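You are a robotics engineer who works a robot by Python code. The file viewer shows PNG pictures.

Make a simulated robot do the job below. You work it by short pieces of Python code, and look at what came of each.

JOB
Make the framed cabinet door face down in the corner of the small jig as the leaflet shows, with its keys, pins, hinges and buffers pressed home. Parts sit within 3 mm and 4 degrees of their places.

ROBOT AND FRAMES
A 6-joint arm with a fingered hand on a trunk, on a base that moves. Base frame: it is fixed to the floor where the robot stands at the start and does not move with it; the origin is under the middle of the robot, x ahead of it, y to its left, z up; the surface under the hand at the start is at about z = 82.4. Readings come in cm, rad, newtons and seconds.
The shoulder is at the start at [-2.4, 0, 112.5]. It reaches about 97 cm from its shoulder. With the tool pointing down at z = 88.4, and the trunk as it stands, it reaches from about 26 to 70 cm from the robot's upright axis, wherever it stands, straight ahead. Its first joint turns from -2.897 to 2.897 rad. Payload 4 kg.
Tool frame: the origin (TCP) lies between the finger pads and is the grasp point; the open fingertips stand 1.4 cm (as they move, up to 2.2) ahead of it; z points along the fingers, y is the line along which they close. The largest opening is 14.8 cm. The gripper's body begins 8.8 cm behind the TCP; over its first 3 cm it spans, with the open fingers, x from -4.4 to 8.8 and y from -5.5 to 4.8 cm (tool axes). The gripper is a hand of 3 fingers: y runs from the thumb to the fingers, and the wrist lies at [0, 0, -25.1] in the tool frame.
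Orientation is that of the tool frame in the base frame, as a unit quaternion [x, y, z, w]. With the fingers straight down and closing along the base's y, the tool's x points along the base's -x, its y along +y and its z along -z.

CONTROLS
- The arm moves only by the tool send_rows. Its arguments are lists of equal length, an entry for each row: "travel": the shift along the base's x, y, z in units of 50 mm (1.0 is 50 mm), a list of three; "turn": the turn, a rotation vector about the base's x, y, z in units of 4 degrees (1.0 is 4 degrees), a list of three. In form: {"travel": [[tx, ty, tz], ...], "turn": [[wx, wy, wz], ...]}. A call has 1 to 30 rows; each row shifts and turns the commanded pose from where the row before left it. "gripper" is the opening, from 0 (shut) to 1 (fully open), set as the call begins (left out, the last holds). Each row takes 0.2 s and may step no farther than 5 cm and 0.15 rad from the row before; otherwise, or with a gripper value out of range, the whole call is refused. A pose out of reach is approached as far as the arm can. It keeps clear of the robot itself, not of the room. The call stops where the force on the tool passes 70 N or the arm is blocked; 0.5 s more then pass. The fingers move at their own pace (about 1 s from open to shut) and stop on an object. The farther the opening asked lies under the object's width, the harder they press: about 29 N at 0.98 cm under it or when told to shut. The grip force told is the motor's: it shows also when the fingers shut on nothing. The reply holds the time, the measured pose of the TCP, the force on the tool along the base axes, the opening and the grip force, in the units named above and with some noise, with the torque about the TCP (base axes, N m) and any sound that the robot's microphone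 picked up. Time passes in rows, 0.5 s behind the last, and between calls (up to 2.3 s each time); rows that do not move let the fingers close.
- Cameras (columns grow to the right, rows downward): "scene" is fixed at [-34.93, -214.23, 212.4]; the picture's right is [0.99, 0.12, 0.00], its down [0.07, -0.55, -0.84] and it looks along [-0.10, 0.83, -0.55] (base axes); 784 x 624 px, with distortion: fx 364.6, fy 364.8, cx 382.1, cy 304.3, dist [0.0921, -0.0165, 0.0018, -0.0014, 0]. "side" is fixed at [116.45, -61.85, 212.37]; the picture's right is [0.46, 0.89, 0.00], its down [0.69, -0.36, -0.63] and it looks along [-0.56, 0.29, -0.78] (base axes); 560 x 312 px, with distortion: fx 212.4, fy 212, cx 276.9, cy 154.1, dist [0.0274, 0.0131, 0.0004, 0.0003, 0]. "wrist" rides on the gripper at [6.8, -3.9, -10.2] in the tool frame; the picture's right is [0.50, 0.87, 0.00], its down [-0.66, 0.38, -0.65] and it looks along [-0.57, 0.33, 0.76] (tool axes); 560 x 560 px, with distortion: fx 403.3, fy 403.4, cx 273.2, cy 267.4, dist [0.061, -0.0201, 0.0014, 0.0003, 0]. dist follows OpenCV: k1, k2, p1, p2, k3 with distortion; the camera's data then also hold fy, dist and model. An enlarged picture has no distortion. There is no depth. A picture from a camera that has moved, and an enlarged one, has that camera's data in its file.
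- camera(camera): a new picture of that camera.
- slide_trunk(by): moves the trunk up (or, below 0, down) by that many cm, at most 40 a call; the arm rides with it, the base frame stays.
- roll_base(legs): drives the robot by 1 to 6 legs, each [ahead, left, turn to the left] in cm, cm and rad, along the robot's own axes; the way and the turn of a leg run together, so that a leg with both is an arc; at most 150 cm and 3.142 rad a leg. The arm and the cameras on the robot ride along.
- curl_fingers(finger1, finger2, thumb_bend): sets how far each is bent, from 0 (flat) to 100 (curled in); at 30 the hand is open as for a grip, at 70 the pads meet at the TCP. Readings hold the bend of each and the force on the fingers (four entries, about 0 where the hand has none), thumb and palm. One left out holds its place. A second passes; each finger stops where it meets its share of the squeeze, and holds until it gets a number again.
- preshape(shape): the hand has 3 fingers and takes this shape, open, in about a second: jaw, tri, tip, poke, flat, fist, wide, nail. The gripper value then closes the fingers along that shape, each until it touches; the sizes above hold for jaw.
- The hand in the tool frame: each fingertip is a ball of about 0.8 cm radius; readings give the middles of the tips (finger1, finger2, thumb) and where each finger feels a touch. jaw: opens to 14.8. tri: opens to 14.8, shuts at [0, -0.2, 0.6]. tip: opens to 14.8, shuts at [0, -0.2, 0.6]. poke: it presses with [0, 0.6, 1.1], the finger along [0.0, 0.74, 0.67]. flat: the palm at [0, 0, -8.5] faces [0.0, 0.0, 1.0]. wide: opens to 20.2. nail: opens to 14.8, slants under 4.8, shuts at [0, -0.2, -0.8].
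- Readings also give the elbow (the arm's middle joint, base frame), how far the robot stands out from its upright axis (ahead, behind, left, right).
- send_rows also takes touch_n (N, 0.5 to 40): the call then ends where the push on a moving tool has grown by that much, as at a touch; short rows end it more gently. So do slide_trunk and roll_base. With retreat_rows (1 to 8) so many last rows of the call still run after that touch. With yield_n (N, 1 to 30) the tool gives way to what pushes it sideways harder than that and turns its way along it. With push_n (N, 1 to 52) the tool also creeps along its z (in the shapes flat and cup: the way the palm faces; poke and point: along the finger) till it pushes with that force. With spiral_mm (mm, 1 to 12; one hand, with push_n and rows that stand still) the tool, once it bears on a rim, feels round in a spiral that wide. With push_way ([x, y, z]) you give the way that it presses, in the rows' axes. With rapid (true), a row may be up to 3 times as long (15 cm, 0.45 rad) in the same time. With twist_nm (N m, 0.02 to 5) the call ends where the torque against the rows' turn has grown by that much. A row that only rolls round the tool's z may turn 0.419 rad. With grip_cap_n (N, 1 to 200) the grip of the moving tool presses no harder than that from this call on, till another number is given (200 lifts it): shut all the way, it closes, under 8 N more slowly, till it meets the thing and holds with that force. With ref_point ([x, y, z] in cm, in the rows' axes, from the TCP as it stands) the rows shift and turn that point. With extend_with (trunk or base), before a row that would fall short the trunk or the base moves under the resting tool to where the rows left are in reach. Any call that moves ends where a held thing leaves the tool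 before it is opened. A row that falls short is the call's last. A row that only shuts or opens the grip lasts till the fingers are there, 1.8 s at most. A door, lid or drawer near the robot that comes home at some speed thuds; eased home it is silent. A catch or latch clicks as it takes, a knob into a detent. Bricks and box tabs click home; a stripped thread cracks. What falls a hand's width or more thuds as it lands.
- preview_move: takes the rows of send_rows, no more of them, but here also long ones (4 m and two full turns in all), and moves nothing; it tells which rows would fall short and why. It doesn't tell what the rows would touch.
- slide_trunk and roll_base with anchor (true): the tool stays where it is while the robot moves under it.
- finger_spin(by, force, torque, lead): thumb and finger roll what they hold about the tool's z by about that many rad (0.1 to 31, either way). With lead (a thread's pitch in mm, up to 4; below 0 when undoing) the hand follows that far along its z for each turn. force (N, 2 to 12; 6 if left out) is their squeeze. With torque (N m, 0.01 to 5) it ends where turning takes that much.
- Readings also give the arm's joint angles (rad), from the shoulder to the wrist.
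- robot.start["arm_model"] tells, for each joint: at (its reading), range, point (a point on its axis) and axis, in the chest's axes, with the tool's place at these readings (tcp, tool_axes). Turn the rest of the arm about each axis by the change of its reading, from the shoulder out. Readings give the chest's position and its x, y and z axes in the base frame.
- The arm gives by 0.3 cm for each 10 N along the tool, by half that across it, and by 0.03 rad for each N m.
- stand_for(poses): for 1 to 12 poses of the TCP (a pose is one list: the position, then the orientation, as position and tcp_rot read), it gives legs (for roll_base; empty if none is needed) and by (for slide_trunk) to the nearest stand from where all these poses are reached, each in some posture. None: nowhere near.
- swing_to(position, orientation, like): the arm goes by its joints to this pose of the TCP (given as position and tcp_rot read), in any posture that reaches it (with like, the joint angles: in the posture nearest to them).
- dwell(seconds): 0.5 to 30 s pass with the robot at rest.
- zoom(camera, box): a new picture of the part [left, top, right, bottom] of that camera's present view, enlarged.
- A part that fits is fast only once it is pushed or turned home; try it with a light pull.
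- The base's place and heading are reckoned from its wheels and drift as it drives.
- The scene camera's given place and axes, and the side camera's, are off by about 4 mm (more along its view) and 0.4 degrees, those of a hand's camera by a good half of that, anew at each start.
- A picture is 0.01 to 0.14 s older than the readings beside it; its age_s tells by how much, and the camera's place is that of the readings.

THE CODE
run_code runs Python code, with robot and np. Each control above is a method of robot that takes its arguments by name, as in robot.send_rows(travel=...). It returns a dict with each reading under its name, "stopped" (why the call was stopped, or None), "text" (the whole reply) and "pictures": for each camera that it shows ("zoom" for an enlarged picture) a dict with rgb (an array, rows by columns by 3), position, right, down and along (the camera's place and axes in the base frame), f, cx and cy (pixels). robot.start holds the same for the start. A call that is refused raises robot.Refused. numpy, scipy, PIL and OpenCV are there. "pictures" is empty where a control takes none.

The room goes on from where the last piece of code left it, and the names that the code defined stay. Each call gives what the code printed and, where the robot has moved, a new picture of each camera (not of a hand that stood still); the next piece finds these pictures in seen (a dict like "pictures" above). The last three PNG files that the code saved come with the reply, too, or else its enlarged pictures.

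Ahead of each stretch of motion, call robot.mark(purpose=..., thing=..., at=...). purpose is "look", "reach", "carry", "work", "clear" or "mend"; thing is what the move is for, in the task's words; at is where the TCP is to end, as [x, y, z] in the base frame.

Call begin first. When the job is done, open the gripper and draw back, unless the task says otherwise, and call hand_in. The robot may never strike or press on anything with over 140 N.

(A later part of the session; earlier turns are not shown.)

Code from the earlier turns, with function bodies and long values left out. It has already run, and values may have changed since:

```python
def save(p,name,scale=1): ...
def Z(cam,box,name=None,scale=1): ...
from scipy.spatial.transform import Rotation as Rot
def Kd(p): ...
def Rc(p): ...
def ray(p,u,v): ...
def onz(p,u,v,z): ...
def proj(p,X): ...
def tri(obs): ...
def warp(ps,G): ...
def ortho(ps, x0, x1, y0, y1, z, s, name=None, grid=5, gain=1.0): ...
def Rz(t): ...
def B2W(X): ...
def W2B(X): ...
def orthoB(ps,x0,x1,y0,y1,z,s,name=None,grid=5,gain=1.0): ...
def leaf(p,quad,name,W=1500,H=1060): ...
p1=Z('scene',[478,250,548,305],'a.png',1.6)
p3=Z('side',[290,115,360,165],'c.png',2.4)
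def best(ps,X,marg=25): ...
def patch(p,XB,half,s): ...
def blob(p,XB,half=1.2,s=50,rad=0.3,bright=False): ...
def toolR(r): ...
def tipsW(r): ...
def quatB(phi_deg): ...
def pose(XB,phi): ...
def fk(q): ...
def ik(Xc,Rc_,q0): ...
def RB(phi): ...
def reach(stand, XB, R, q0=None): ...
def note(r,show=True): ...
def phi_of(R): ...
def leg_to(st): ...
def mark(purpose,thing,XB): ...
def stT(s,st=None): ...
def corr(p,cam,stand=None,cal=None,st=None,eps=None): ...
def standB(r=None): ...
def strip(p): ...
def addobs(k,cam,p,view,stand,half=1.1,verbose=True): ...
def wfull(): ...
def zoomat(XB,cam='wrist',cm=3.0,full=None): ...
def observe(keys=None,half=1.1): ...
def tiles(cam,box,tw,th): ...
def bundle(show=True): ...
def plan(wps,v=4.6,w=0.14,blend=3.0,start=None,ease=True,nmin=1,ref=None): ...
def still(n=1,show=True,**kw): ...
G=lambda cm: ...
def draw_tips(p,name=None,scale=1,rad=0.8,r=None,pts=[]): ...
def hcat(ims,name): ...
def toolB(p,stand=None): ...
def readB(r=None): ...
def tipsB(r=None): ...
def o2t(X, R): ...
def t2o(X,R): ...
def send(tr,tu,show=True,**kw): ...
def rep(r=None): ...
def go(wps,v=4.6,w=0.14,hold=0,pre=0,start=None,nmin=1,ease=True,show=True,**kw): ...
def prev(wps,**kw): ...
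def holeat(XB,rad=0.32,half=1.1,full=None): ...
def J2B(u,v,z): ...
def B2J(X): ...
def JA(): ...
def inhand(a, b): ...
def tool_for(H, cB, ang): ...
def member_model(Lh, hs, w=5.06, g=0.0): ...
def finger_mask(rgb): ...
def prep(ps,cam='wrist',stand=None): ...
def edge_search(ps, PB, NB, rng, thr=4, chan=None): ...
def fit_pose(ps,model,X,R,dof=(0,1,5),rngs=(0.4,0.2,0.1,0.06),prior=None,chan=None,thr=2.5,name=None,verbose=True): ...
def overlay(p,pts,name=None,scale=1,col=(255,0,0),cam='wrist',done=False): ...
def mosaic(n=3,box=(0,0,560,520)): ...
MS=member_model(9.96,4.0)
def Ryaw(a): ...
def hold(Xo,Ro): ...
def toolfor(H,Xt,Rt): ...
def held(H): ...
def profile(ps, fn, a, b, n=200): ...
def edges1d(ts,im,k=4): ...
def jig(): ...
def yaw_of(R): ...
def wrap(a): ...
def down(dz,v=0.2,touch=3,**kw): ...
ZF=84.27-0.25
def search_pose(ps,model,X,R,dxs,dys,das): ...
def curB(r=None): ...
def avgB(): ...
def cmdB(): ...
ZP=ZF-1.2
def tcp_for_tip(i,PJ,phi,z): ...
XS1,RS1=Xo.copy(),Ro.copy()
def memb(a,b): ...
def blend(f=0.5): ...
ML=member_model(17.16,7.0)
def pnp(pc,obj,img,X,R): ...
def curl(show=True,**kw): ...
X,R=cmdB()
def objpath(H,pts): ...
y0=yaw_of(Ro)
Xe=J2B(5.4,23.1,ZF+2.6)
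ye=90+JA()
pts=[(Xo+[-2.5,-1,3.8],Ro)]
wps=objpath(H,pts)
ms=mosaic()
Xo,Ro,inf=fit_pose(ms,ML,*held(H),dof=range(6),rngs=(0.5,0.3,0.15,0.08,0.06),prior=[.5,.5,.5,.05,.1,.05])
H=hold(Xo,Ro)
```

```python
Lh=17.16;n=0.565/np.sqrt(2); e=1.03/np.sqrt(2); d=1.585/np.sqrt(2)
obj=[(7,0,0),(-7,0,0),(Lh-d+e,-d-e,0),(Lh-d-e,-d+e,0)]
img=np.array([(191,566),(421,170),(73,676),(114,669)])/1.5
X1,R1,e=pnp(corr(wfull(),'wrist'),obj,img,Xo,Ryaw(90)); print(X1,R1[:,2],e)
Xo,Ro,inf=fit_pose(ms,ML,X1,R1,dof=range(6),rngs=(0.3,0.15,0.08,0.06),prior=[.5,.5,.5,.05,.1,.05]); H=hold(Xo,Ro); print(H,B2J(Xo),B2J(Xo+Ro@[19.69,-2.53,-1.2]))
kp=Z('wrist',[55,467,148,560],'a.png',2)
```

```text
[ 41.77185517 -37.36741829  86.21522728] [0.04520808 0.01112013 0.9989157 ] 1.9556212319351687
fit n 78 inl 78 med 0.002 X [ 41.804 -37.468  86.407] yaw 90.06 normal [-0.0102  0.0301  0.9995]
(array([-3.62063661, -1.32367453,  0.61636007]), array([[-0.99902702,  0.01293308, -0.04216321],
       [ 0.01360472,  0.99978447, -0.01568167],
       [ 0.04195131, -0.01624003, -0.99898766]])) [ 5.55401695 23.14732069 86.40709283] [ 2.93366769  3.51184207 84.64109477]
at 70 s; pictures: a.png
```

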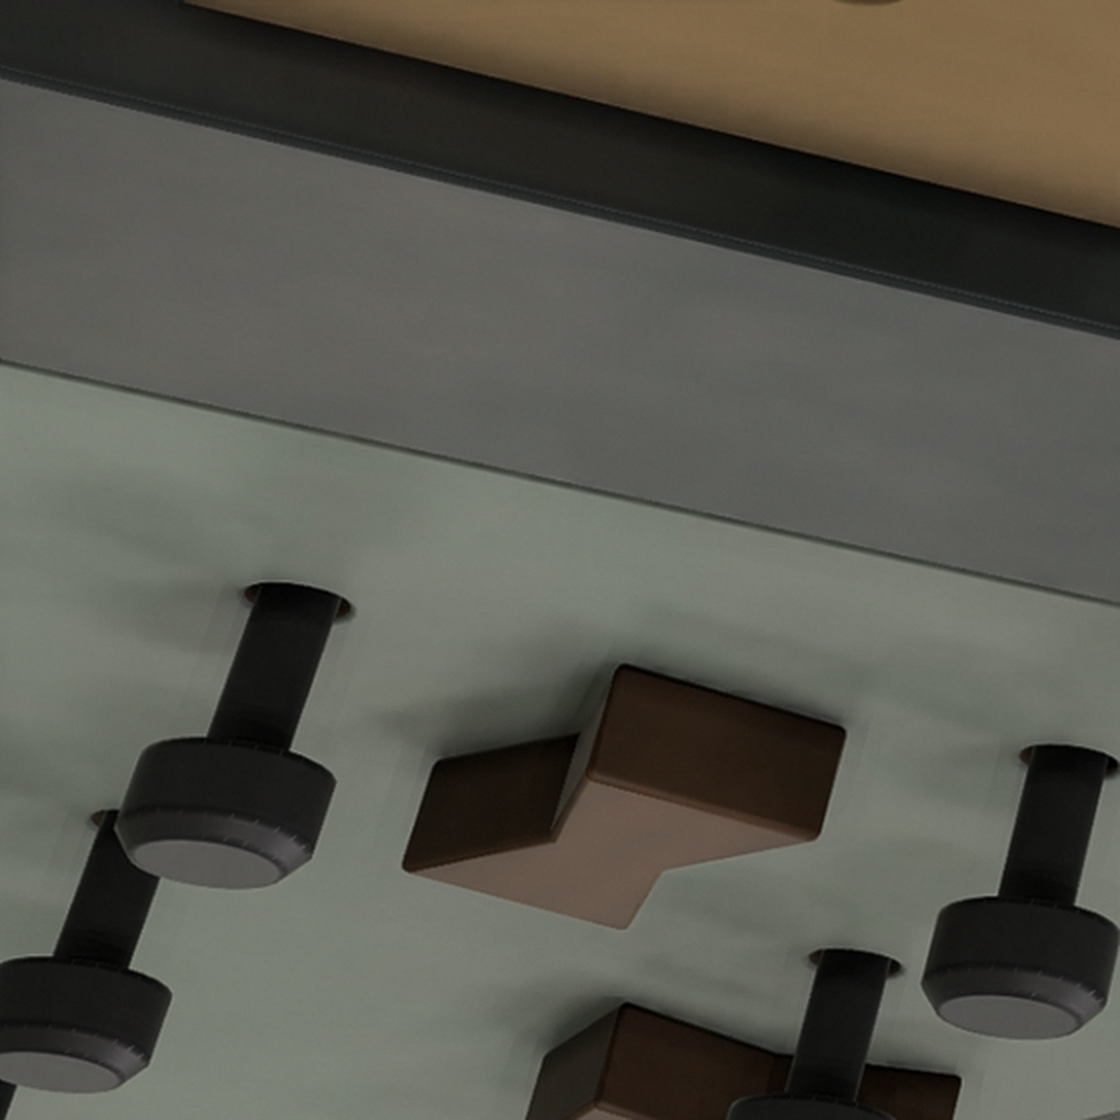

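```python
kc=corr(kp,'wrist'); pts=np.array([(583,781),(821,840),(665,872),(626,932),(400,869),(552,843)])/2-0.25
sd3=corr(p3,'side'); sc1=corr(p1,'scene')
for z in (84.3,84.5,84.7,84.9):
    P=np.array([W2B(onz(kc,u,v,z)) for u,v in pts]); c=P[[0,1,3,4]].mean(0)
    print(z,c.round(2),'ends',np.linalg.norm(P[0]-P[1]).round(3),np.linalg.norm(P[3]-P[4]).round(3),'neck',np.linalg.norm(P[2]-P[5]).round(3),'len',np.linalg.norm((P[0]+P[1]-P[3]-P[4])/2).round(3),'side px',(proj(sd3,B2W(c))*2.4).round(),'scene px',(proj(sc1,B2W(c))*1.6).round())
    t=W2B(onz(kc,821/2,840/2,z)); b=[np.linalg.norm(proj(kc,B2W(t-[0,0,h]))-np.array([847,728])/2) for h in np.arange(0.5,1.3,0.02)]; print('   height',0.5+0.02*np.argmin(b))
X,R=cmdB()
Rn=Rot.from_rotvec([0.022,0,0]).as_matrix()@R
r=go([(X+[0,0,-1.3],Rn),(X+[0,0,-2.6],Rn)],v=[0.6,0.2],touch_n=3,ease=False)
ms=mosaic(); Xo,Ro,inf=fit_pose(ms,ML,*held(H),dof=range(6),rngs=(0.5,0.3,0.15,0.08,0.06),prior=[.5,.5,.5,.05,.1,.05]); H=hold(Xo,Ro); print(H,B2J(Xo))
_=overlay(wfull(),np.r_[Xo+ML[0]@Ro.T,XS1+MS[0]@RS1.T],'a.png',1.5)
```

```text
84.3 [35.69 -0.88 84.3 ] ends 1.946 1.999 neck 0.952 len 3.154 side px [560. 405.] scene px [647. 556.]
   height 0.76
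84.5 [35.82 -1.63 84.5 ] ends 1.915 1.967 neck 0.937 len 3.104 side px [558. 412.] scene px [665. 559.]
   height 0.76
84.7 [35.94 -2.37 84.7 ] ends 1.884 1.935 neck 0.922 len 3.054 side px [557. 420.] scene px [684. 562.]
   height 0.74
84.9 [36.07 -3.12 84.9 ] ends 1.853 1.903 neck 0.907 len 3.003 side px [555. 427.] scene px [702. 565.]
   height 0.72
t 72.5 stop stopped in row 8: the force on the tool changed by as much as was asked; the commanded pose now lies on the row's line, as far along as the tool got | B [ 40.54 -41.03  84.98] phi 179.31 zax [ 0.029  0.029 -0.999]  F [-0.6  0.6 -0.1] T [-0.12  0.03  0.  ] w 5.03 gf 12.5
   tips [[2.14, 1.6, 1.16], [-2.39, 1.66, 1.25], [0.03, -4.54, 0.84]] ff [8.1, 4.9, 0.0, 0.1, 11.3, 0.1] bend [58.0, 56.0, 53.0] q [-0.293, 0.445, 0.0, 2.265, -0.063, 0.267, -2.791]
   >> touch: [[2.2, 1.09, 1.42], [-2.42, 1.18, 1.15], [0.02, -4.05, 0.81]]
   >> stopped in row 8: the force on the tool changed by as much as was asked; the commanded pose now lies on the row's line, as far along as the tool got
fit n 88 inl 88 med 0.001 X [ 41.93  -37.411  84.508] yaw 90.03 normal [-0.0189  0.0164  0.9997]
(array([-3.61951419, -1.33214249,  0.61272014]), array([[-0.99888879,  0.01267859, -0.04539191],
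       [ 0.0131016 ,  0.99987335, -0.00903385],
       [ 0.04527164, -0.00961851, -0.9989284 ]])) [ 5.42765126 23.09021456 84.50769447]
at 72 s; pictures: scene, wrist, side, a.png
```

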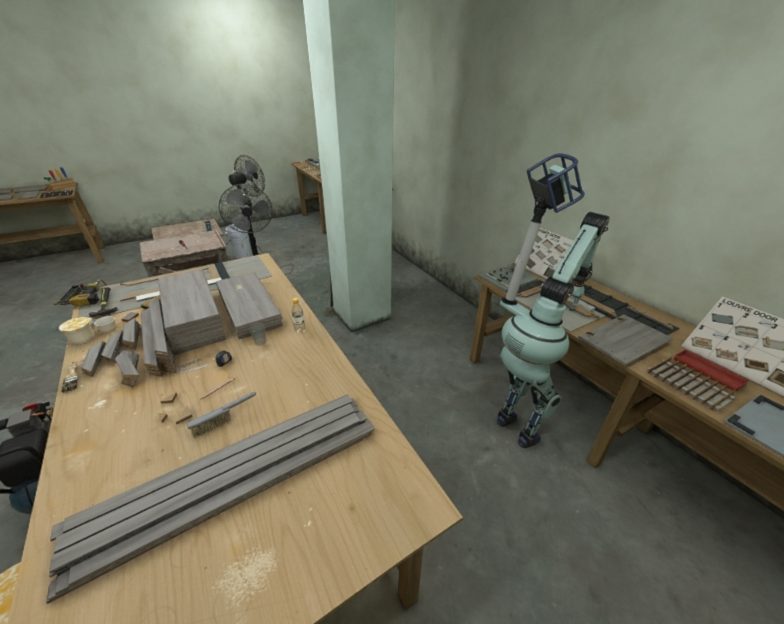

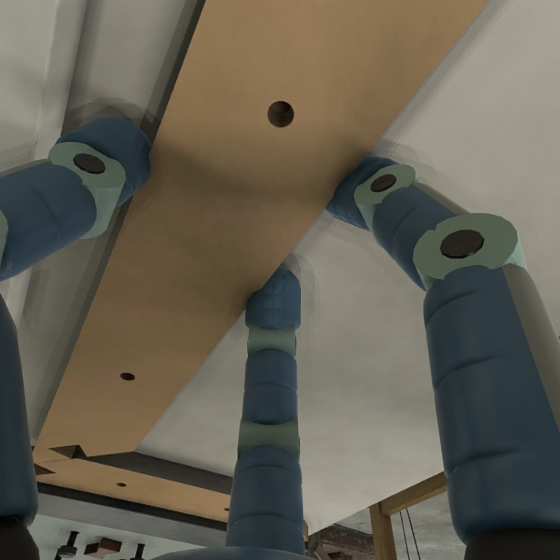

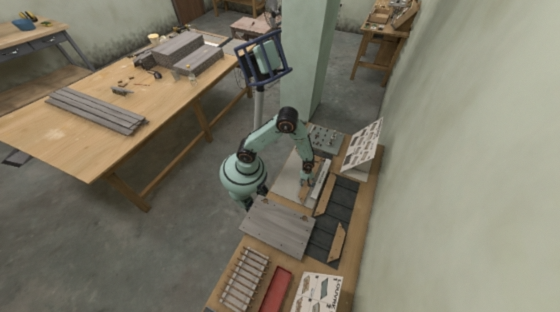

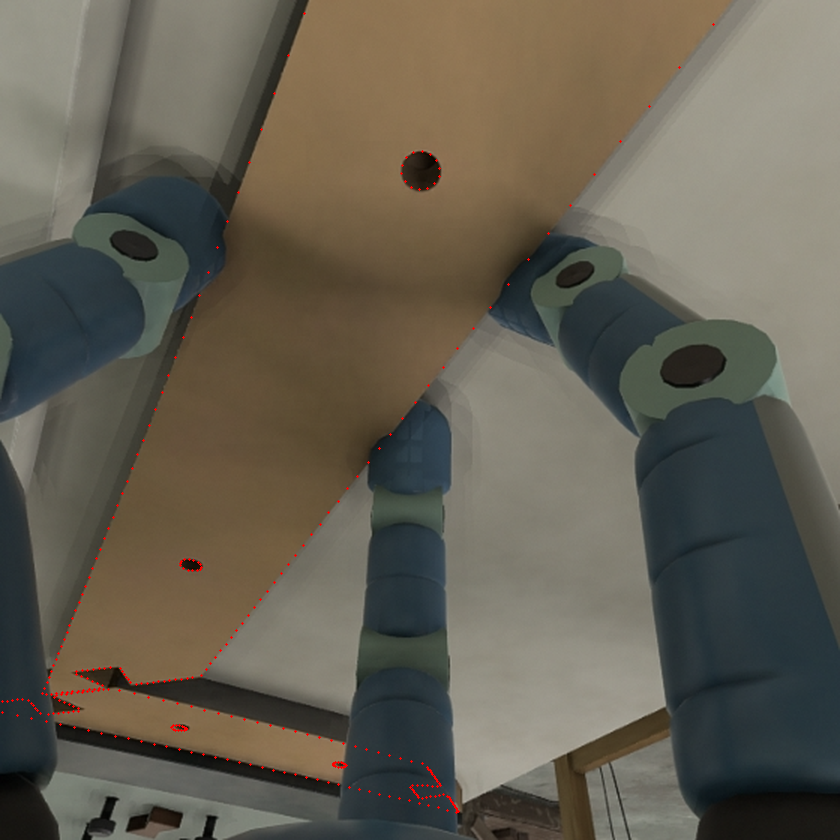

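```python
X,R=cmdB(); XL2=Xo.copy(); XL2[2]=ZF; RL2=Ryaw(90)
mark('work','long frame stile',J2B(9.1,22.5,ZP+1.7))
r=go([(X+[0,0,2.0],RB(179))],v=0.7,gripper=G(8.0),ease=False,pre=1,show=False)
zt=ZP+1.75
r=go([(J2B(12.9,22.8,87.0),120+JA()),(J2B(12.9,22.8,zt),None)],v=[3,1.2],gripper=G(11.4))
ms=mosaic(); Xo,Ro,inf=fit_pose(ms,ML,XL2,RL2,dof=(0,1,2,5),rngs=(0.7,0.5,0.3,0.15,0.06),prior=[.5,.5,.1,.05,.1,.05]); print(B2J(Xo),wrap(yaw_of(Ro)-JA()-90)); XL2,RL2=Xo,Ro
Xo,Ro,inf=fit_pose(ms,MS,XS1,RS1,dof=(0,1,2,5),rngs=(0.5,0.3,0.15,0.06),prior=[.5,.5,.1,.05,.1,.05]); print(B2J(Xo),wrap(yaw_of(Ro)-JA()+180))
_=overlay(wfull(),np.r_[XL2+ML[0]@RL2.T,Xo+MS[0]@Ro.T],'a.png',1.5)
```

```text
t 77.5 stop None | B [ 34.46 -37.13  84.72] phi 120.66 zax [ 0.005  0.003 -1.   ]  err [0.   0.03 0.15] [ 2.9 -5.4  6.4] F [0.5 0.  0.1] T [0.01 0.02 0.  ] w 11.21 gf 0.0
   tips [[5.59, 3.2, 0.61], [-5.62, 3.18, 0.63], [0.06, -6.56, 0.54]] ff [0.0, 0.1, 0.1, 0.0, 0.0, 0.0] bend [40.0, 39.0, 40.0] q [-0.464, 0.426, 0.0, 2.375, -0.276, 0.222, -1.388]
fit n 40 inl 40 med 0.002 X [ 42.032 -37.3    84.11 ] yaw 90.27 normal [0. 0. 1.]
[ 5.32508701 22.98038142 84.1099724 ] -0.017717859437283323
fit n 31 inl 31 med 0.000 X [ 34.439 -16.869  84.17 ] yaw -179.70 normal [0. 0. 1.]
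[12.81293919  2.51026535 84.16967795] 0.011788133875285212
at 78 s; pictures: scene, wrist, side, a.png
```

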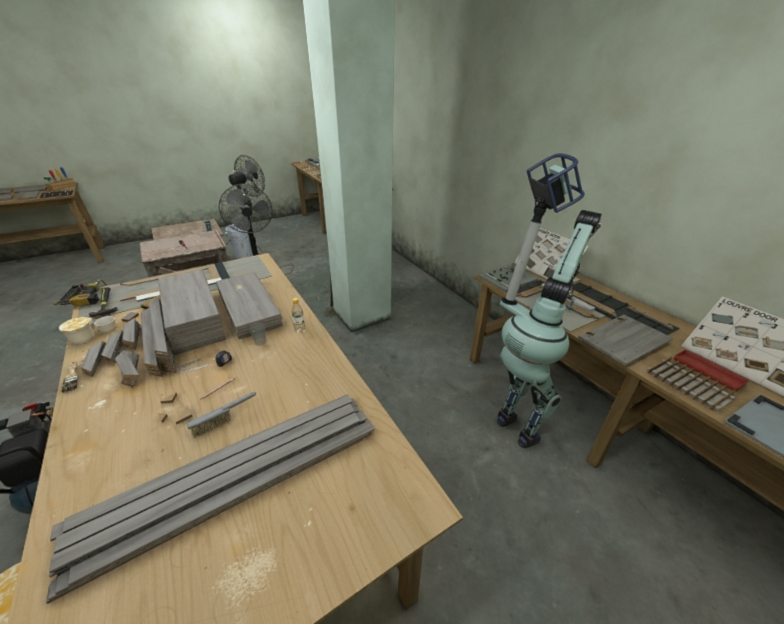

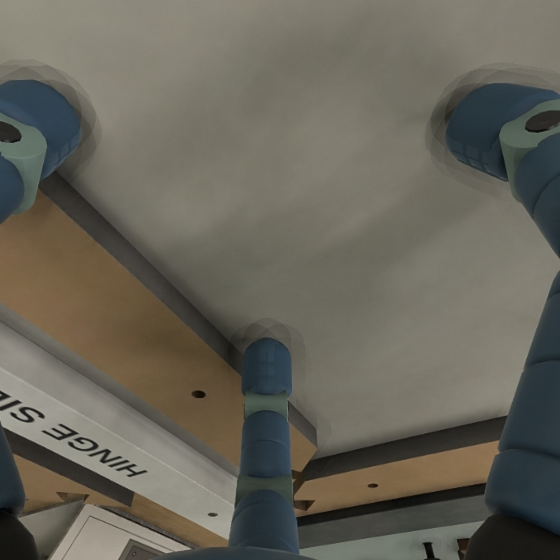

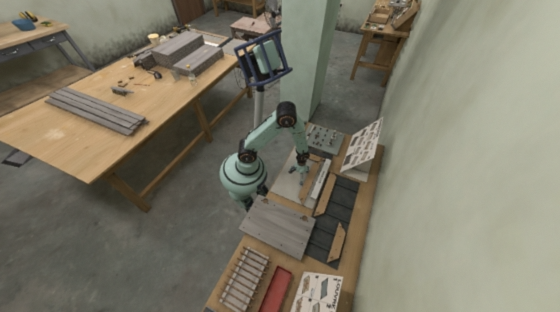

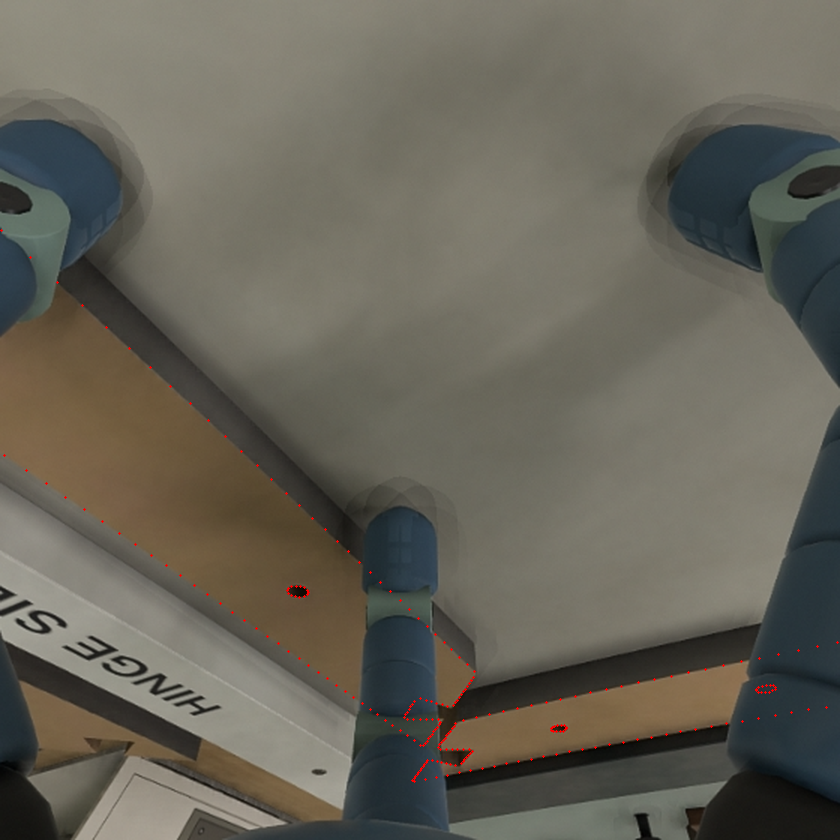

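```python
blend(0.7)
r=go([(J2B(9.6,22.8,zt),120+JA()),(J2B(8.7,22.8,zt),None)],v=[0.5,0.25],touch_n=3,ease=False)
ph=152+JA()
mark('work','long frame stile',tcp_for_tip(2,(4.7,36.0),ph,zt))
r=go([(tcp_for_tip(2,(7.2,30),ph-28,zt),ph-28),(tcp_for_tip(2,(7.0,40.2),ph,zt),ph),(tcp_for_tip(2,(4.7,40.2),ph,zt),ph),(tcp_for_tip(2,(4.7,39.4),ph,zt),ph),(tcp_for_tip(2,(4.7,36.4),ph,zt),ph)],v=[1.5,3,1.2,0.6,0.45],hold=1)
ms=mosaic(); Xo,Ro,inf=fit_pose(ms,ML,J2B(2.53,20.3,ZF+.1),Ryaw(90+JA()),dof=(0,1,2,5),rngs=(0.7,0.5,0.3,0.15,0.06),prior=[.5,.5,.1,.05,.1,.05]); print(B2J(Xo),wrap(yaw_of(Ro)-JA()-90)); XL2,RL2=Xo,Ro
Xo,Ro,inf=fit_pose(ms,MS,np.r_[XS1[:2],XL2[2]],RS1,dof=(0,1),rngs=(0.5,0.3,0.15,0.06),prior=[.5,.5,.1,.05,.1,.05]); print(B2J(Xo),wrap(yaw_of(Ro)-JA()+180))
_=overlay(wfull(),np.r_[XL2+ML[0]@RL2.T,Xo+MS[0]@Ro.T],'a.png',1.5)
_=overlay(zoomat(J2B(2.5,2.5,ZF),cm=8),np.r_[XL2+ML[0]@RL2.T,Xo+MS[0]@Ro.T],'b.png',1.5)
```

```text
t 80.2 stop stopped in row 11: the force on the tool changed by as much as was asked; the commanded pose now lies on the row's line, as far along as the tool got | B [ 37.99 -37.19  84.54] phi 120.09 zax [ 0.006  0.003 -1.   ]  F [-1.6 -0.4  0.7] T [-0.03 -0.01 -0.02] w 11.2 gf 0.1
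   tips [[5.59, 3.2, 0.61], [-5.56, 3.28, 0.59], [0.06, -6.56, 0.54]] ff [0.1, 0.5, 0.0, 0.0, 0.8, 0.1] bend [40.0, 39.0, 40.0] q [-0.422, 0.461, 0.0, 2.271, -0.197, 0.286, -1.499]
   >> touch: [-, [-6.36, 3.19, 0.74], [-0.5, -7.22, 0.59]]
   >> stopped in row 11: the force on the tool changed by as much as was asked; the commanded pose now lies on the row's line, as far along as the tool got
t 84.2 stop None | B [ 37.11 -47.6   84.48] phi 152.13 zax [-0.005 -0.004 -1.   ]  err [ 0.12  0.1  -0.09] [-4.4  4.8 -2.8] F [-2.4 -1.4  1.2] T [-0.03 -0.01 -0.15] w 11.26 gf 0.1
   tips [[5.59, 3.2, 0.61], [-5.57, 3.26, 0.67], [0.01, -6.42, 0.58]] ff [0.1, 0.1, 0.0, 0.0, 2.6, 0.1] bend [40.0, 39.0, 39.0] q [-0.15, 0.412, 0.0, 2.384, -0.105, 0.22, -2.416]
   >> touch: [-, -, [-0.66, -6.66, 0.64]]
fit n 57 inl 57 med 0.002 X [ 44.713 -34.4    83.983] yaw 90.19 normal [0. 0. 1.]
[ 2.62897188 20.09428776 83.98290407] -0.10304895927799862
few edges 0
[12.64233436  2.4242844  83.98290407] 0.029691267535440602
at 84 s; pictures: scene, wrist, side, a.png, b.png
```

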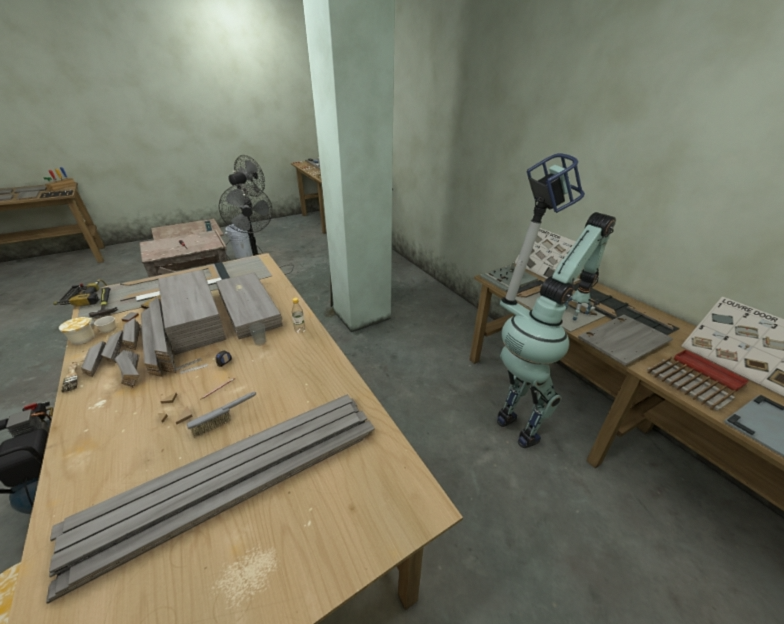

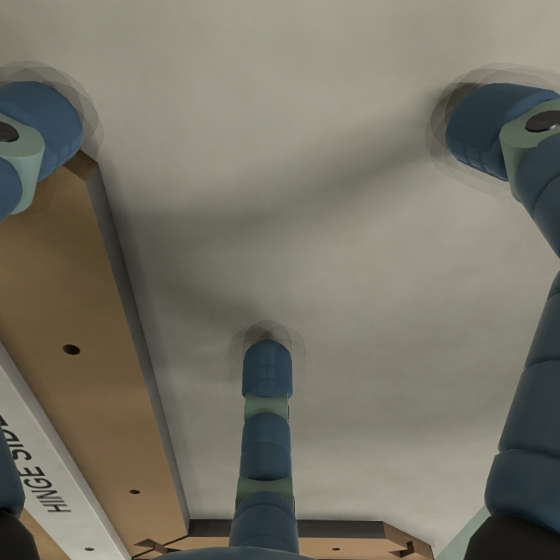

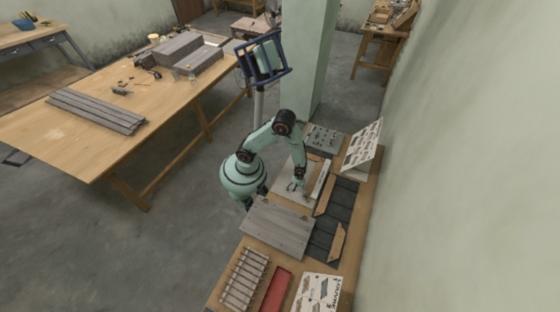

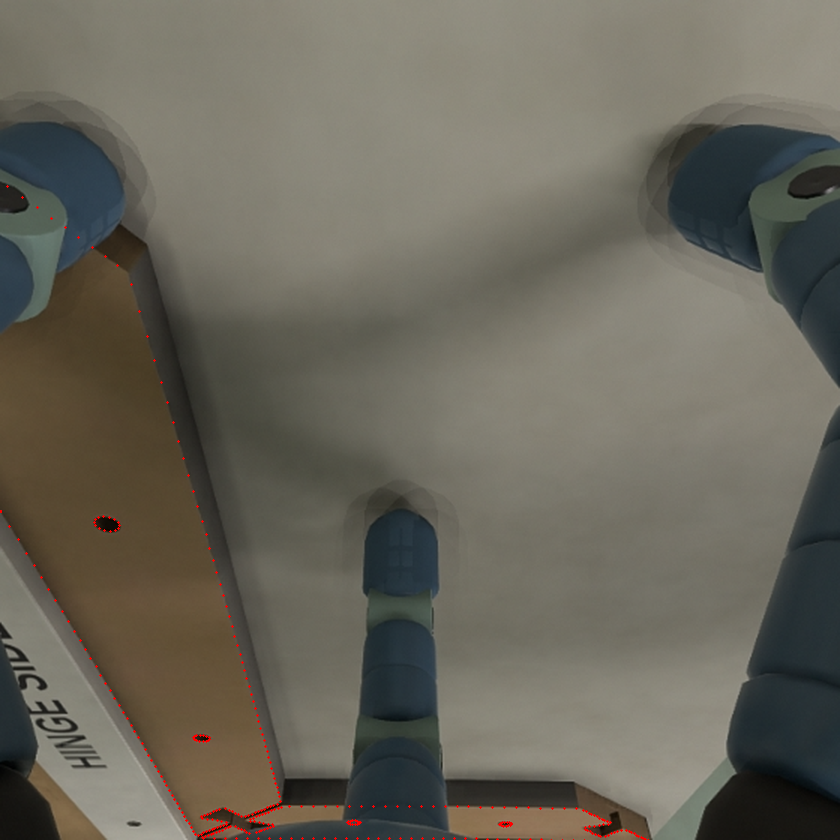

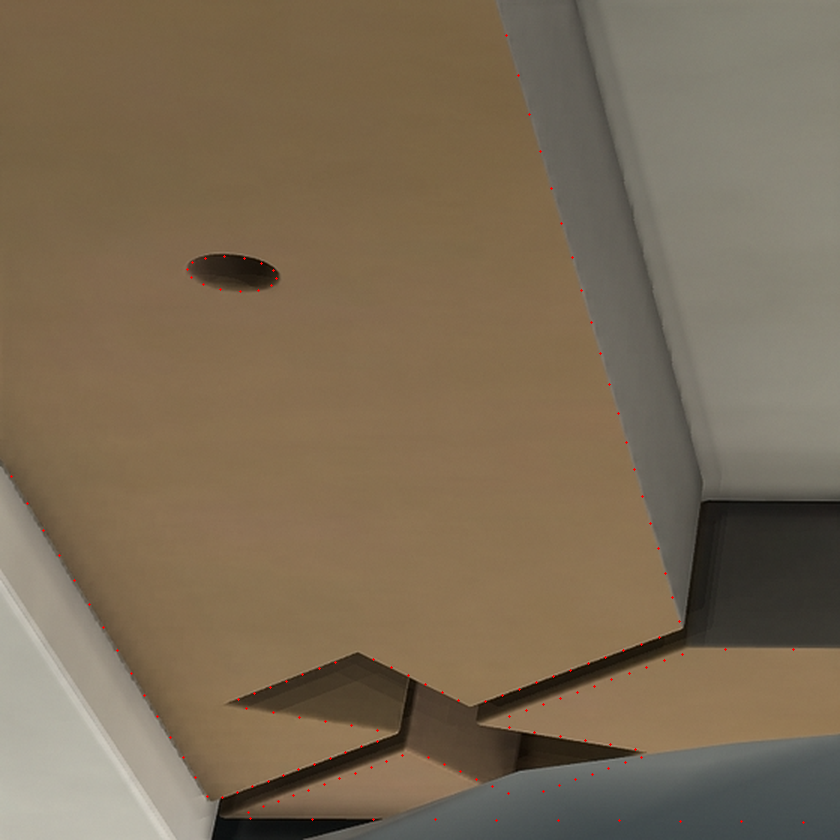

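```python
def mosaic(n=3,box=(0,0,560,560)):
    t=int(560/n*1.13); return prep(tiles('wrist',box,t,t))
def local(model,X,R,c,rad):
    m=np.linalg.norm((X+model[0]@R.T-c)[:,:2],axis=1)<rad; return model[0][m],model[1][m]
def zooms_at(pts,cm):
    full=wfull(); return prep([p for p in (zoomat(P,cm=cm,full=full) for P in pts) if p is not None])
cz=zooms_at([J2B(2.5,2.5,ZF),J2B(3,7,ZF),J2B(8,3,ZF),J2B(16,3,ZF)],8)
c0=J2B(2.5,2.5,ZF)
Xa,Ra,_=fit_pose(cz,local(ML,XL2,RL2,c0,12),XL2,RL2,dof=(0,1),rngs=(0.15,0.08,0.05))
Xb,Rb,_=fit_pose(cz,local(MS,XS1,RS1,c0,16),np.r_[XS1[:2],XL2[2]]-[0.05,0.12,0],RS1,dof=(0,1),rngs=(0.15,0.08,0.05))
print(B2J(Xa),B2J(Xb),'du',B2J(Xb)[0]-B2J(Xa)[0]-10.05,'dv',B2J(Xa)[1]-B2J(Xb)[1]-17.25)
_=overlay(cz[0],np.r_[Xa+ML[0]@Ra.T,Xb+MS[0]@Rb.T],'b.png',1.5,done=True)
```

```text
fit n 24 inl 24 med 0.001 X [ 44.722 -34.407  83.983] yaw 90.19 normal [0. 0. 1.]
fit n 16 inl 16 med 0.001 X [ 34.709 -16.835  83.983] yaw -179.68 normal [0. 0. 1.]
[ 2.6202321  20.10080142 83.98290407] [12.54330054  2.47798194 83.98290407] du -0.1269315642418043 dv 0.3728194791324846
at 84 s; pictures: b.png
```

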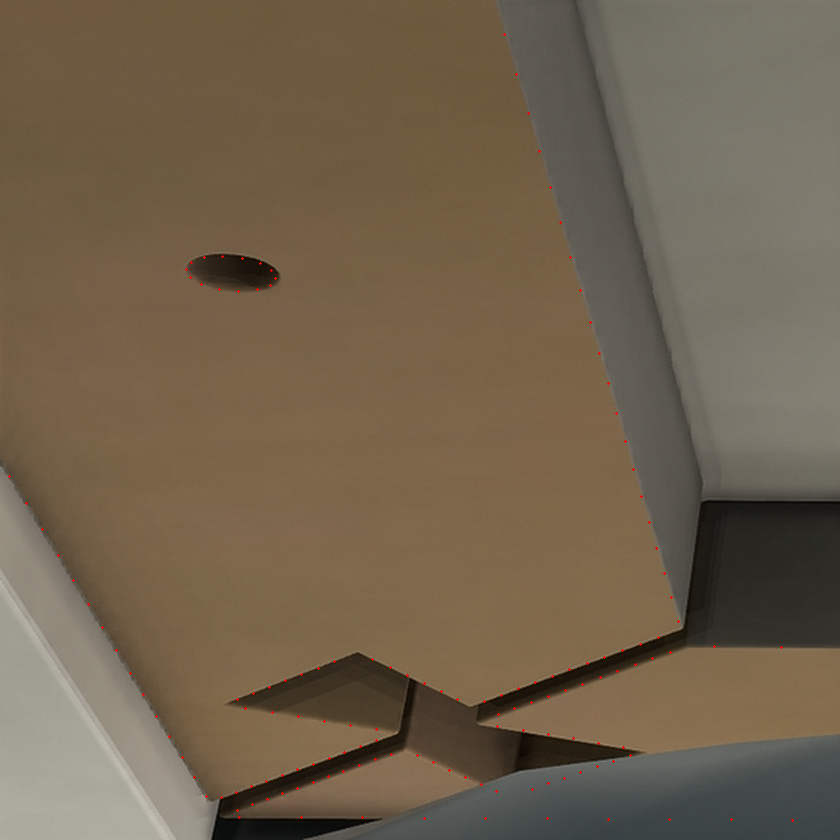

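```python
for nm,(u,v) in {'stile inner':(683,629),'rail inner':(686,646),'stile tip':(210,801),'rail tip':(222,818),'fence corner':(219,802),'stile neck':(400,731),'rail neck':(407,748),'stile neck2':(471,708),'rail neck2':(477,724)}.items():
    print(nm,B2J(W2B(onz(cz[0],u/1.5,v/1.5,XL2[2]))).round(3))
ms=mosaic()
for v0,v1 in ((3,8),(10,16),(18,24)): print(' white',v0,edges1d(*profile(ms,lambda t,s:J2B(t,v0+s*(v1-v0),XL2[2]),-0.8,0.8)))
orthoB(cz[::-1],38,50,-25,-12,XL2[2],80,'a.png',grid=1,gain=1.3)
_=zoomat(J2B(0,22,ZF),cm=4); save(_,'b.png')
_=zoomat(J2B(0,5,ZF),cm=4); save(_,'c.png')
```

```text
stile inner [ 5.145  5.464 83.983]
rail inner [ 5.126  5.019 83.983]
stile tip [6.7000e-02 4.4500e-01 8.3983e+01]
rail tip [ 8.1000e-02 -9.7000e-02  8.3983e+01]
fence corner [ 0.148  0.415 83.983]
stile neck [ 2.231  2.606 83.983]
rail neck [ 2.22   2.107 83.983]
stile neck2 [ 2.983  3.281 83.983]
rail neck2 [ 2.974  2.824 83.983]
 white 3 [(-0.623, 2.5), (-0.559, 2.6), (-0.494, 3.9), (0.076, 6.2)]
 white 10 [(-0.615, 2.3), (-0.559, 2.6), (-0.486, 4.1), (0.084, 8.5)]
 white 18 [(-0.607, 1.4), (-0.551, 1.8), (-0.478, 3.8), (0.101, 7.5)]
at 84 s; pictures: a.png, b.png, c.png
```

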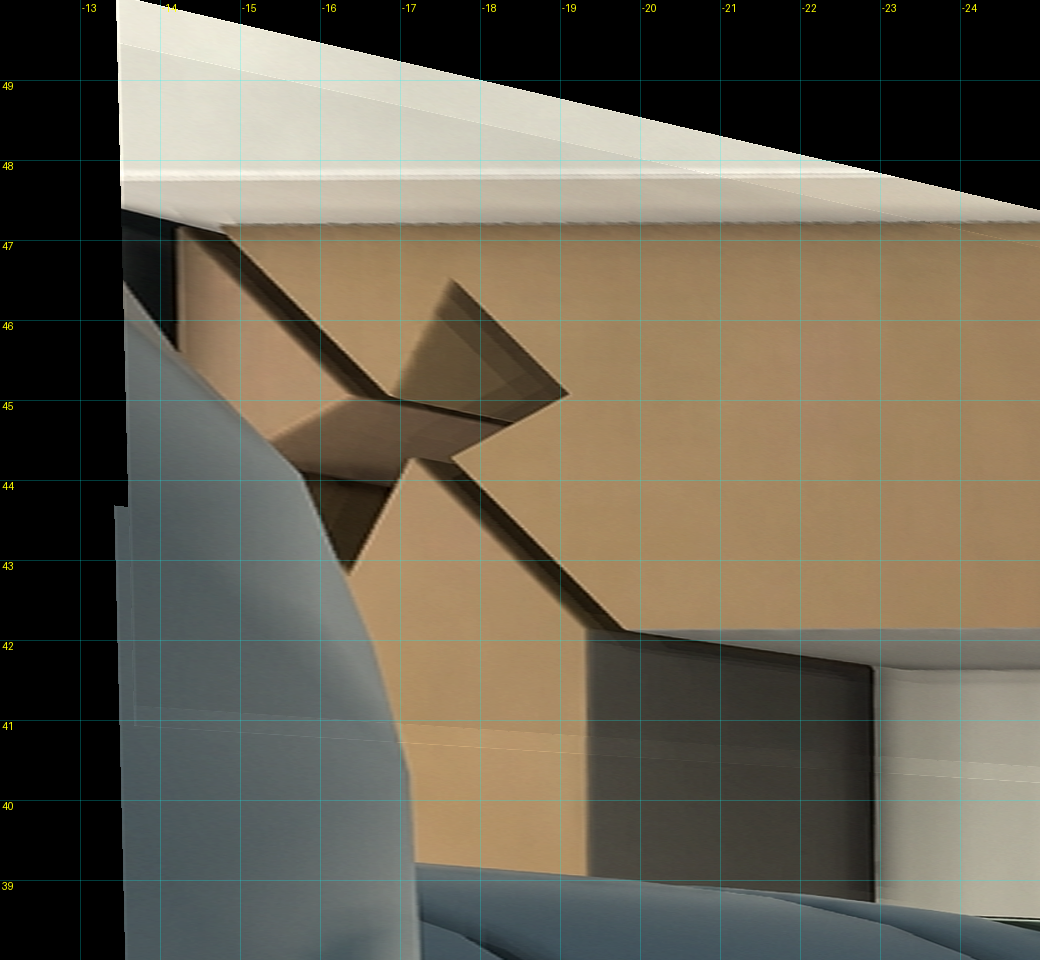

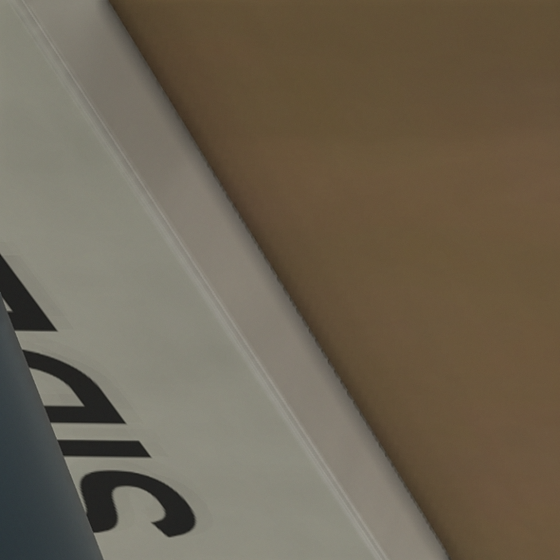

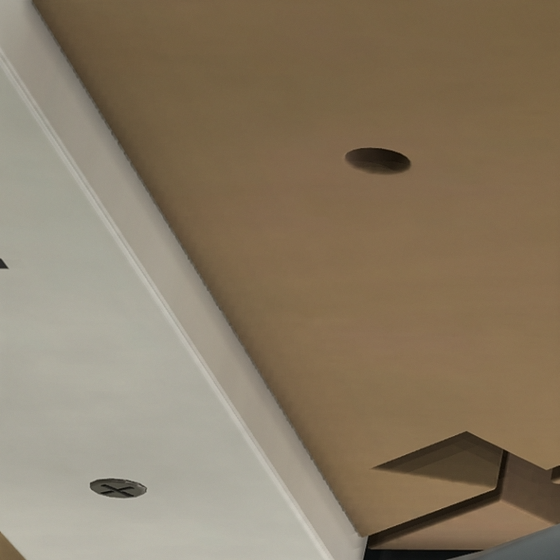

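```python
X,R=cmdB()
r=go([(X+Ryaw(JA())@[0,0.75,0],R)],v=0.12,ease=False,touch_n=3)
def corner_report(cz,pts,z):
    pass
ms=mosaic(); Xo,Ro,inf=fit_pose(ms,ML,XL2+[0,0.4,0],RL2,dof=(0,1,2,5),rngs=(0.4,0.3,0.15,0.06),prior=[.5,.5,.1,.05,.1,.05]); XL2,RL2=Xo,Ro
cz=zooms_at([J2B(2.5,2.5,ZF),J2B(3,7,ZF),J2B(8,3,ZF),J2B(16,3,ZF)],8)
Xb,Rb,_=fit_pose(cz,local(MS,XS1,RS1,J2B(12,3,ZF),10),np.r_[XS1[:2],XL2[2]]+[0.05,-0.05,0],RS1,dof=(0,1),rngs=(0.25,0.15,0.08,0.05))
print(B2J(XL2),B2J(Xb),'du',B2J(Xb)[0]-B2J(XL2)[0]-10.05,'dv',B2J(XL2)[1]-B2J(Xb)[1]-17.25)
_=orthoB(cz[::-1],38,50,-25,-12,XL2[2],80,'a.png',grid=1,gain=1.3)
save(cz[0],'b.png',1.5)
```

```text
t 86.3 stop stopped in row 7: the force on the tool changed by as much as was asked; the commanded pose now lies on the row's line, as far along as the tool got | B [ 36.88 -47.19  84.59] phi 152.03 zax [-0.003 -0.004 -1.   ]  F [-0.3 -1.6  0.5] T [-0.    0.01 -0.08] w 11.34 gf 0.0
   tips [[5.59, 3.2, 0.61], [-5.57, 3.26, 0.67], [0.07, -6.51, 0.66]] ff [0.1, 0.1, 0.0, 0.2, 1.0, 0.0] bend [40.0, 39.0, 39.0] q [-0.168, 0.414, 0.0, 2.388, -0.119, 0.216, -2.381]
   >> touch: [-, -, [-0.67, -6.66, 0.59]]
   >> stopped in row 7: the force on the tool changed by as much as was asked; the commanded pose now lies on the row's line, as far along as the tool got
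fit n 66 inl 66 med 0.002 X [ 44.569 -34.077  84.132] yaw 90.39 normal [0. 0. 1.]
fit n 16 inl 16 med 0.001 X [ 34.479 -16.959  84.132] yaw -179.68 normal [0. 0. 1.]
[ 2.77179824 19.76993115 84.13238076] [12.77416868  2.6011264  84.13238076] du -0.04762955650159029 dv -0.08119525139925798
at 86 s; pictures: scene, wrist, side, a.png, b.png
```

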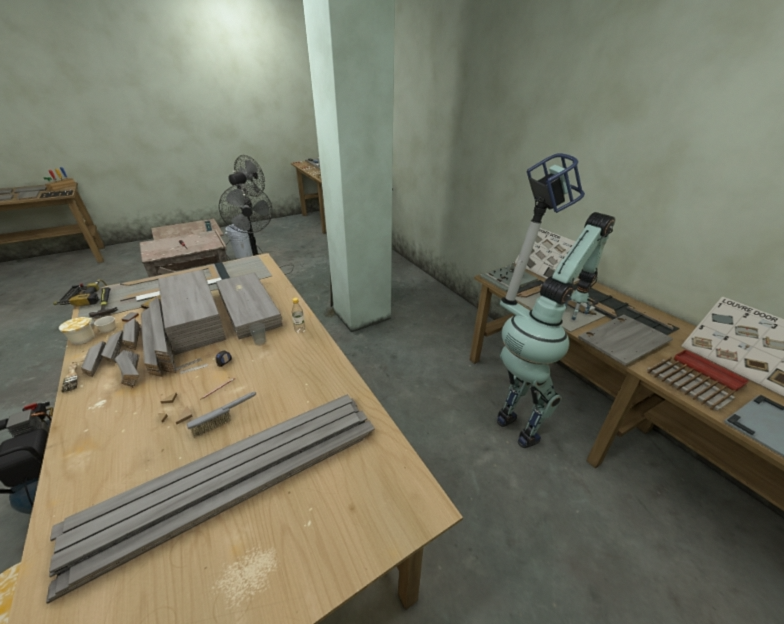

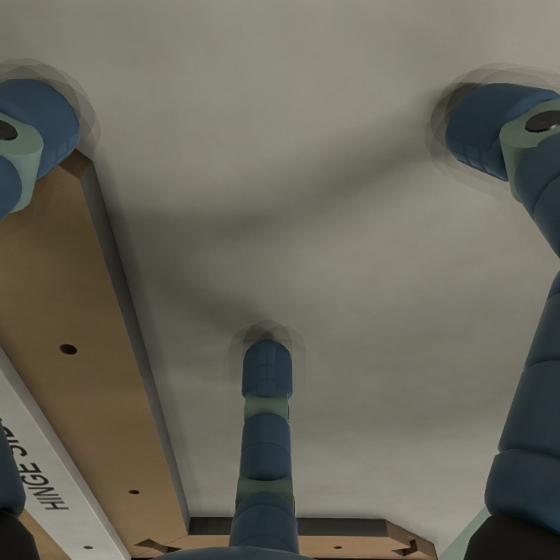

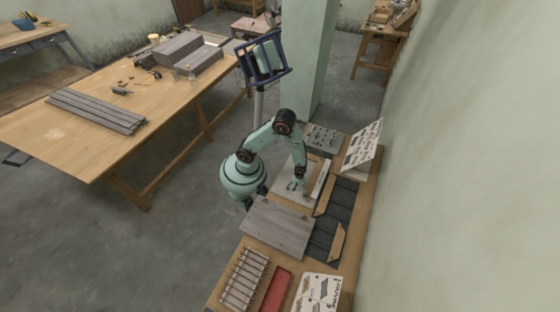

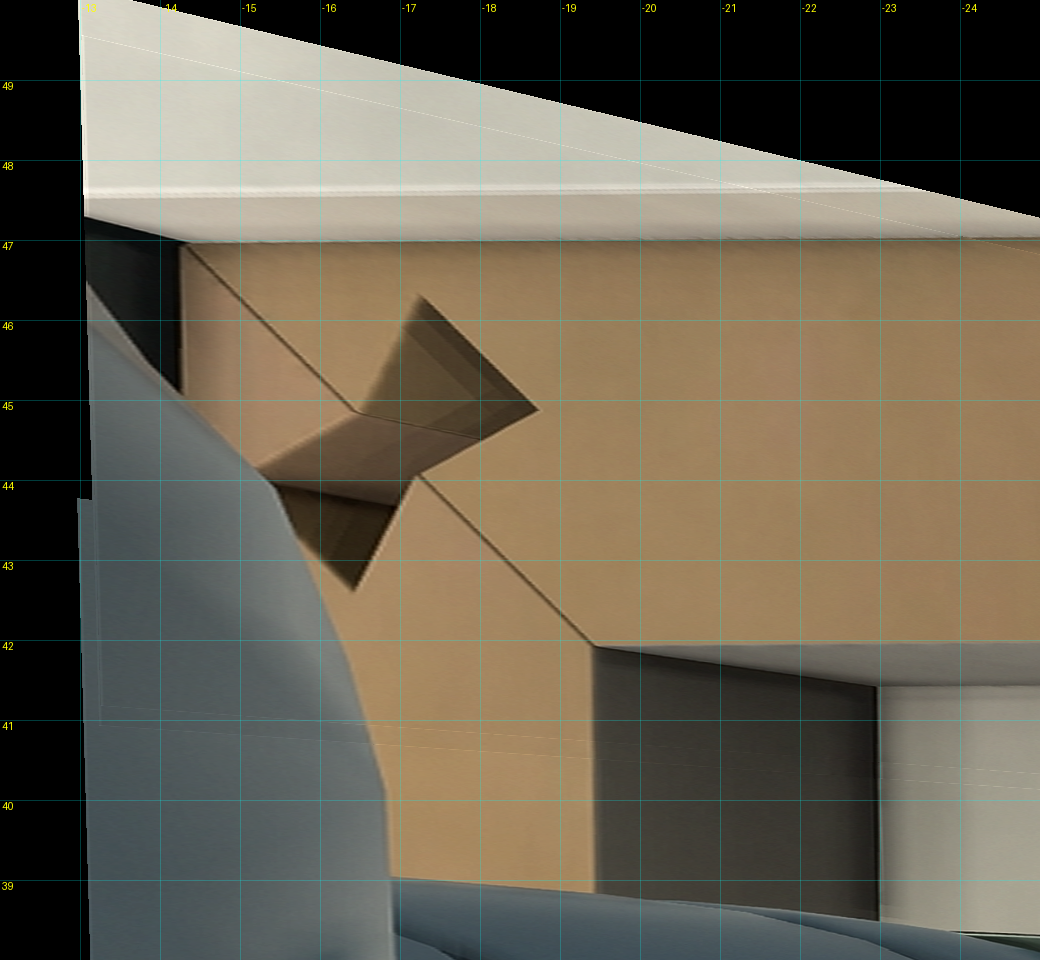

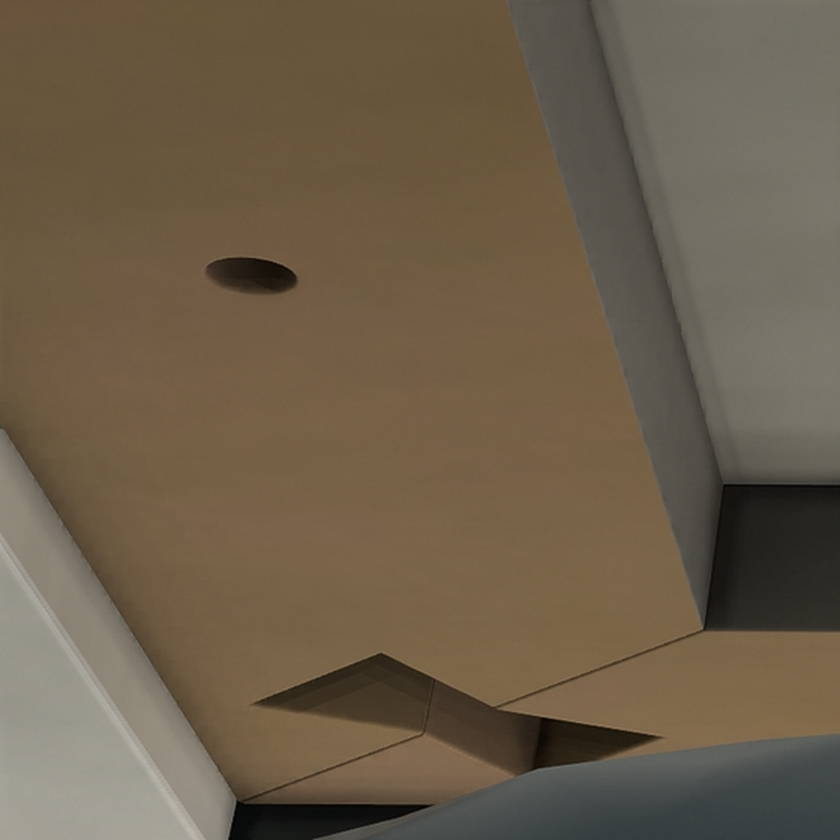

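```python
XS1,RS1=J2B(12.55,2.55,ZF),Ryaw(JA()-180); XL2,RL2=J2B(2.55,19.72,ZF),Ryaw(JA()+90)
c,Rm=memb('S2a','S2b'); Xg=c+Rm@[0,1.35,0]; Xg[2]=85.1; phg=yaw_of(Rm)+90; print(Xg,phg)
mark('reach','second short frame rail',Xg)
X,R=cmdB()
wps=[(X+[-0.5,-0.7,0.8],R),(X+[0,-1.5,6],phi_of(R)-12),((X+Xg)/2+[0,0,6.5],75),(Xg+[-2,1,5],phg),(Xg+[0,0,2.0],phg)]
prev(wps,v=[1.2,3,4.6,4.6,2],w=0.145)
r=go(wps[:1],v=1.2,ease=False,show=False) if False else None
r=go(wps,v=[1.2,3,4.6,4.6,2],w=0.145,gripper=G(11.3))
observe(['S2a','S2b','P0','P1','P2'])
ms=mosaic(); Xo,Ro,inf=fit_pose(ms,MS,c+[0,0,0.08],Rm,dof=(0,1,2,5),rngs=(0.4,0.3,0.15,0.06),prior=[.5,.5,.2,.05,.1,.05]); XS2,RS2=Xo,Ro
_=overlay(wfull(),Xo+MS[0]@Ro.T,'a.png',1.2)
```

```text
[ 72.97869078 -70.65452717  85.1       ] -0.8131692084854762
24 rows every row is in reach
fingertips at the last pose, as now bent (base frame): [[99.8, -6.1, 86.4], [106.6, -15.1, 86.4], [95.4, -16.4, 86.4]]
t 91.4 stop None | B [ 73.08 -70.49  87.1 ] phi -0.30 zax [-0.    -0.001 -1.   ]  err [ 0.1   0.17 -0.  ] [-1.2  0.1  8.9] F [-0.  -0.4 -0.9] T [0.02 0.01 0.  ] w 11.26 gf 0.1
   tips [[5.59, 3.2, 0.61], [-5.57, 3.26, 0.67], [-0.03, -6.41, 0.47]] ff [0.0, 0.1, 0.1, 0.1, 0.0, 0.1] bend [40.0, 39.0, 40.0] q [0.25, 1.199, 0.0, 0.518, 0.033, 1.297, -0.26]
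seen {'S2a': [0.16, -0.07], 'S2b': [0.17, -0.17]}
fit n 62 inl 62 med 0.002 X [ 71.767 -70.659  84.588] yaw -90.76 normal [0. 0. 1.]
at 91 s; pictures: scene, wrist, side, a.png
```

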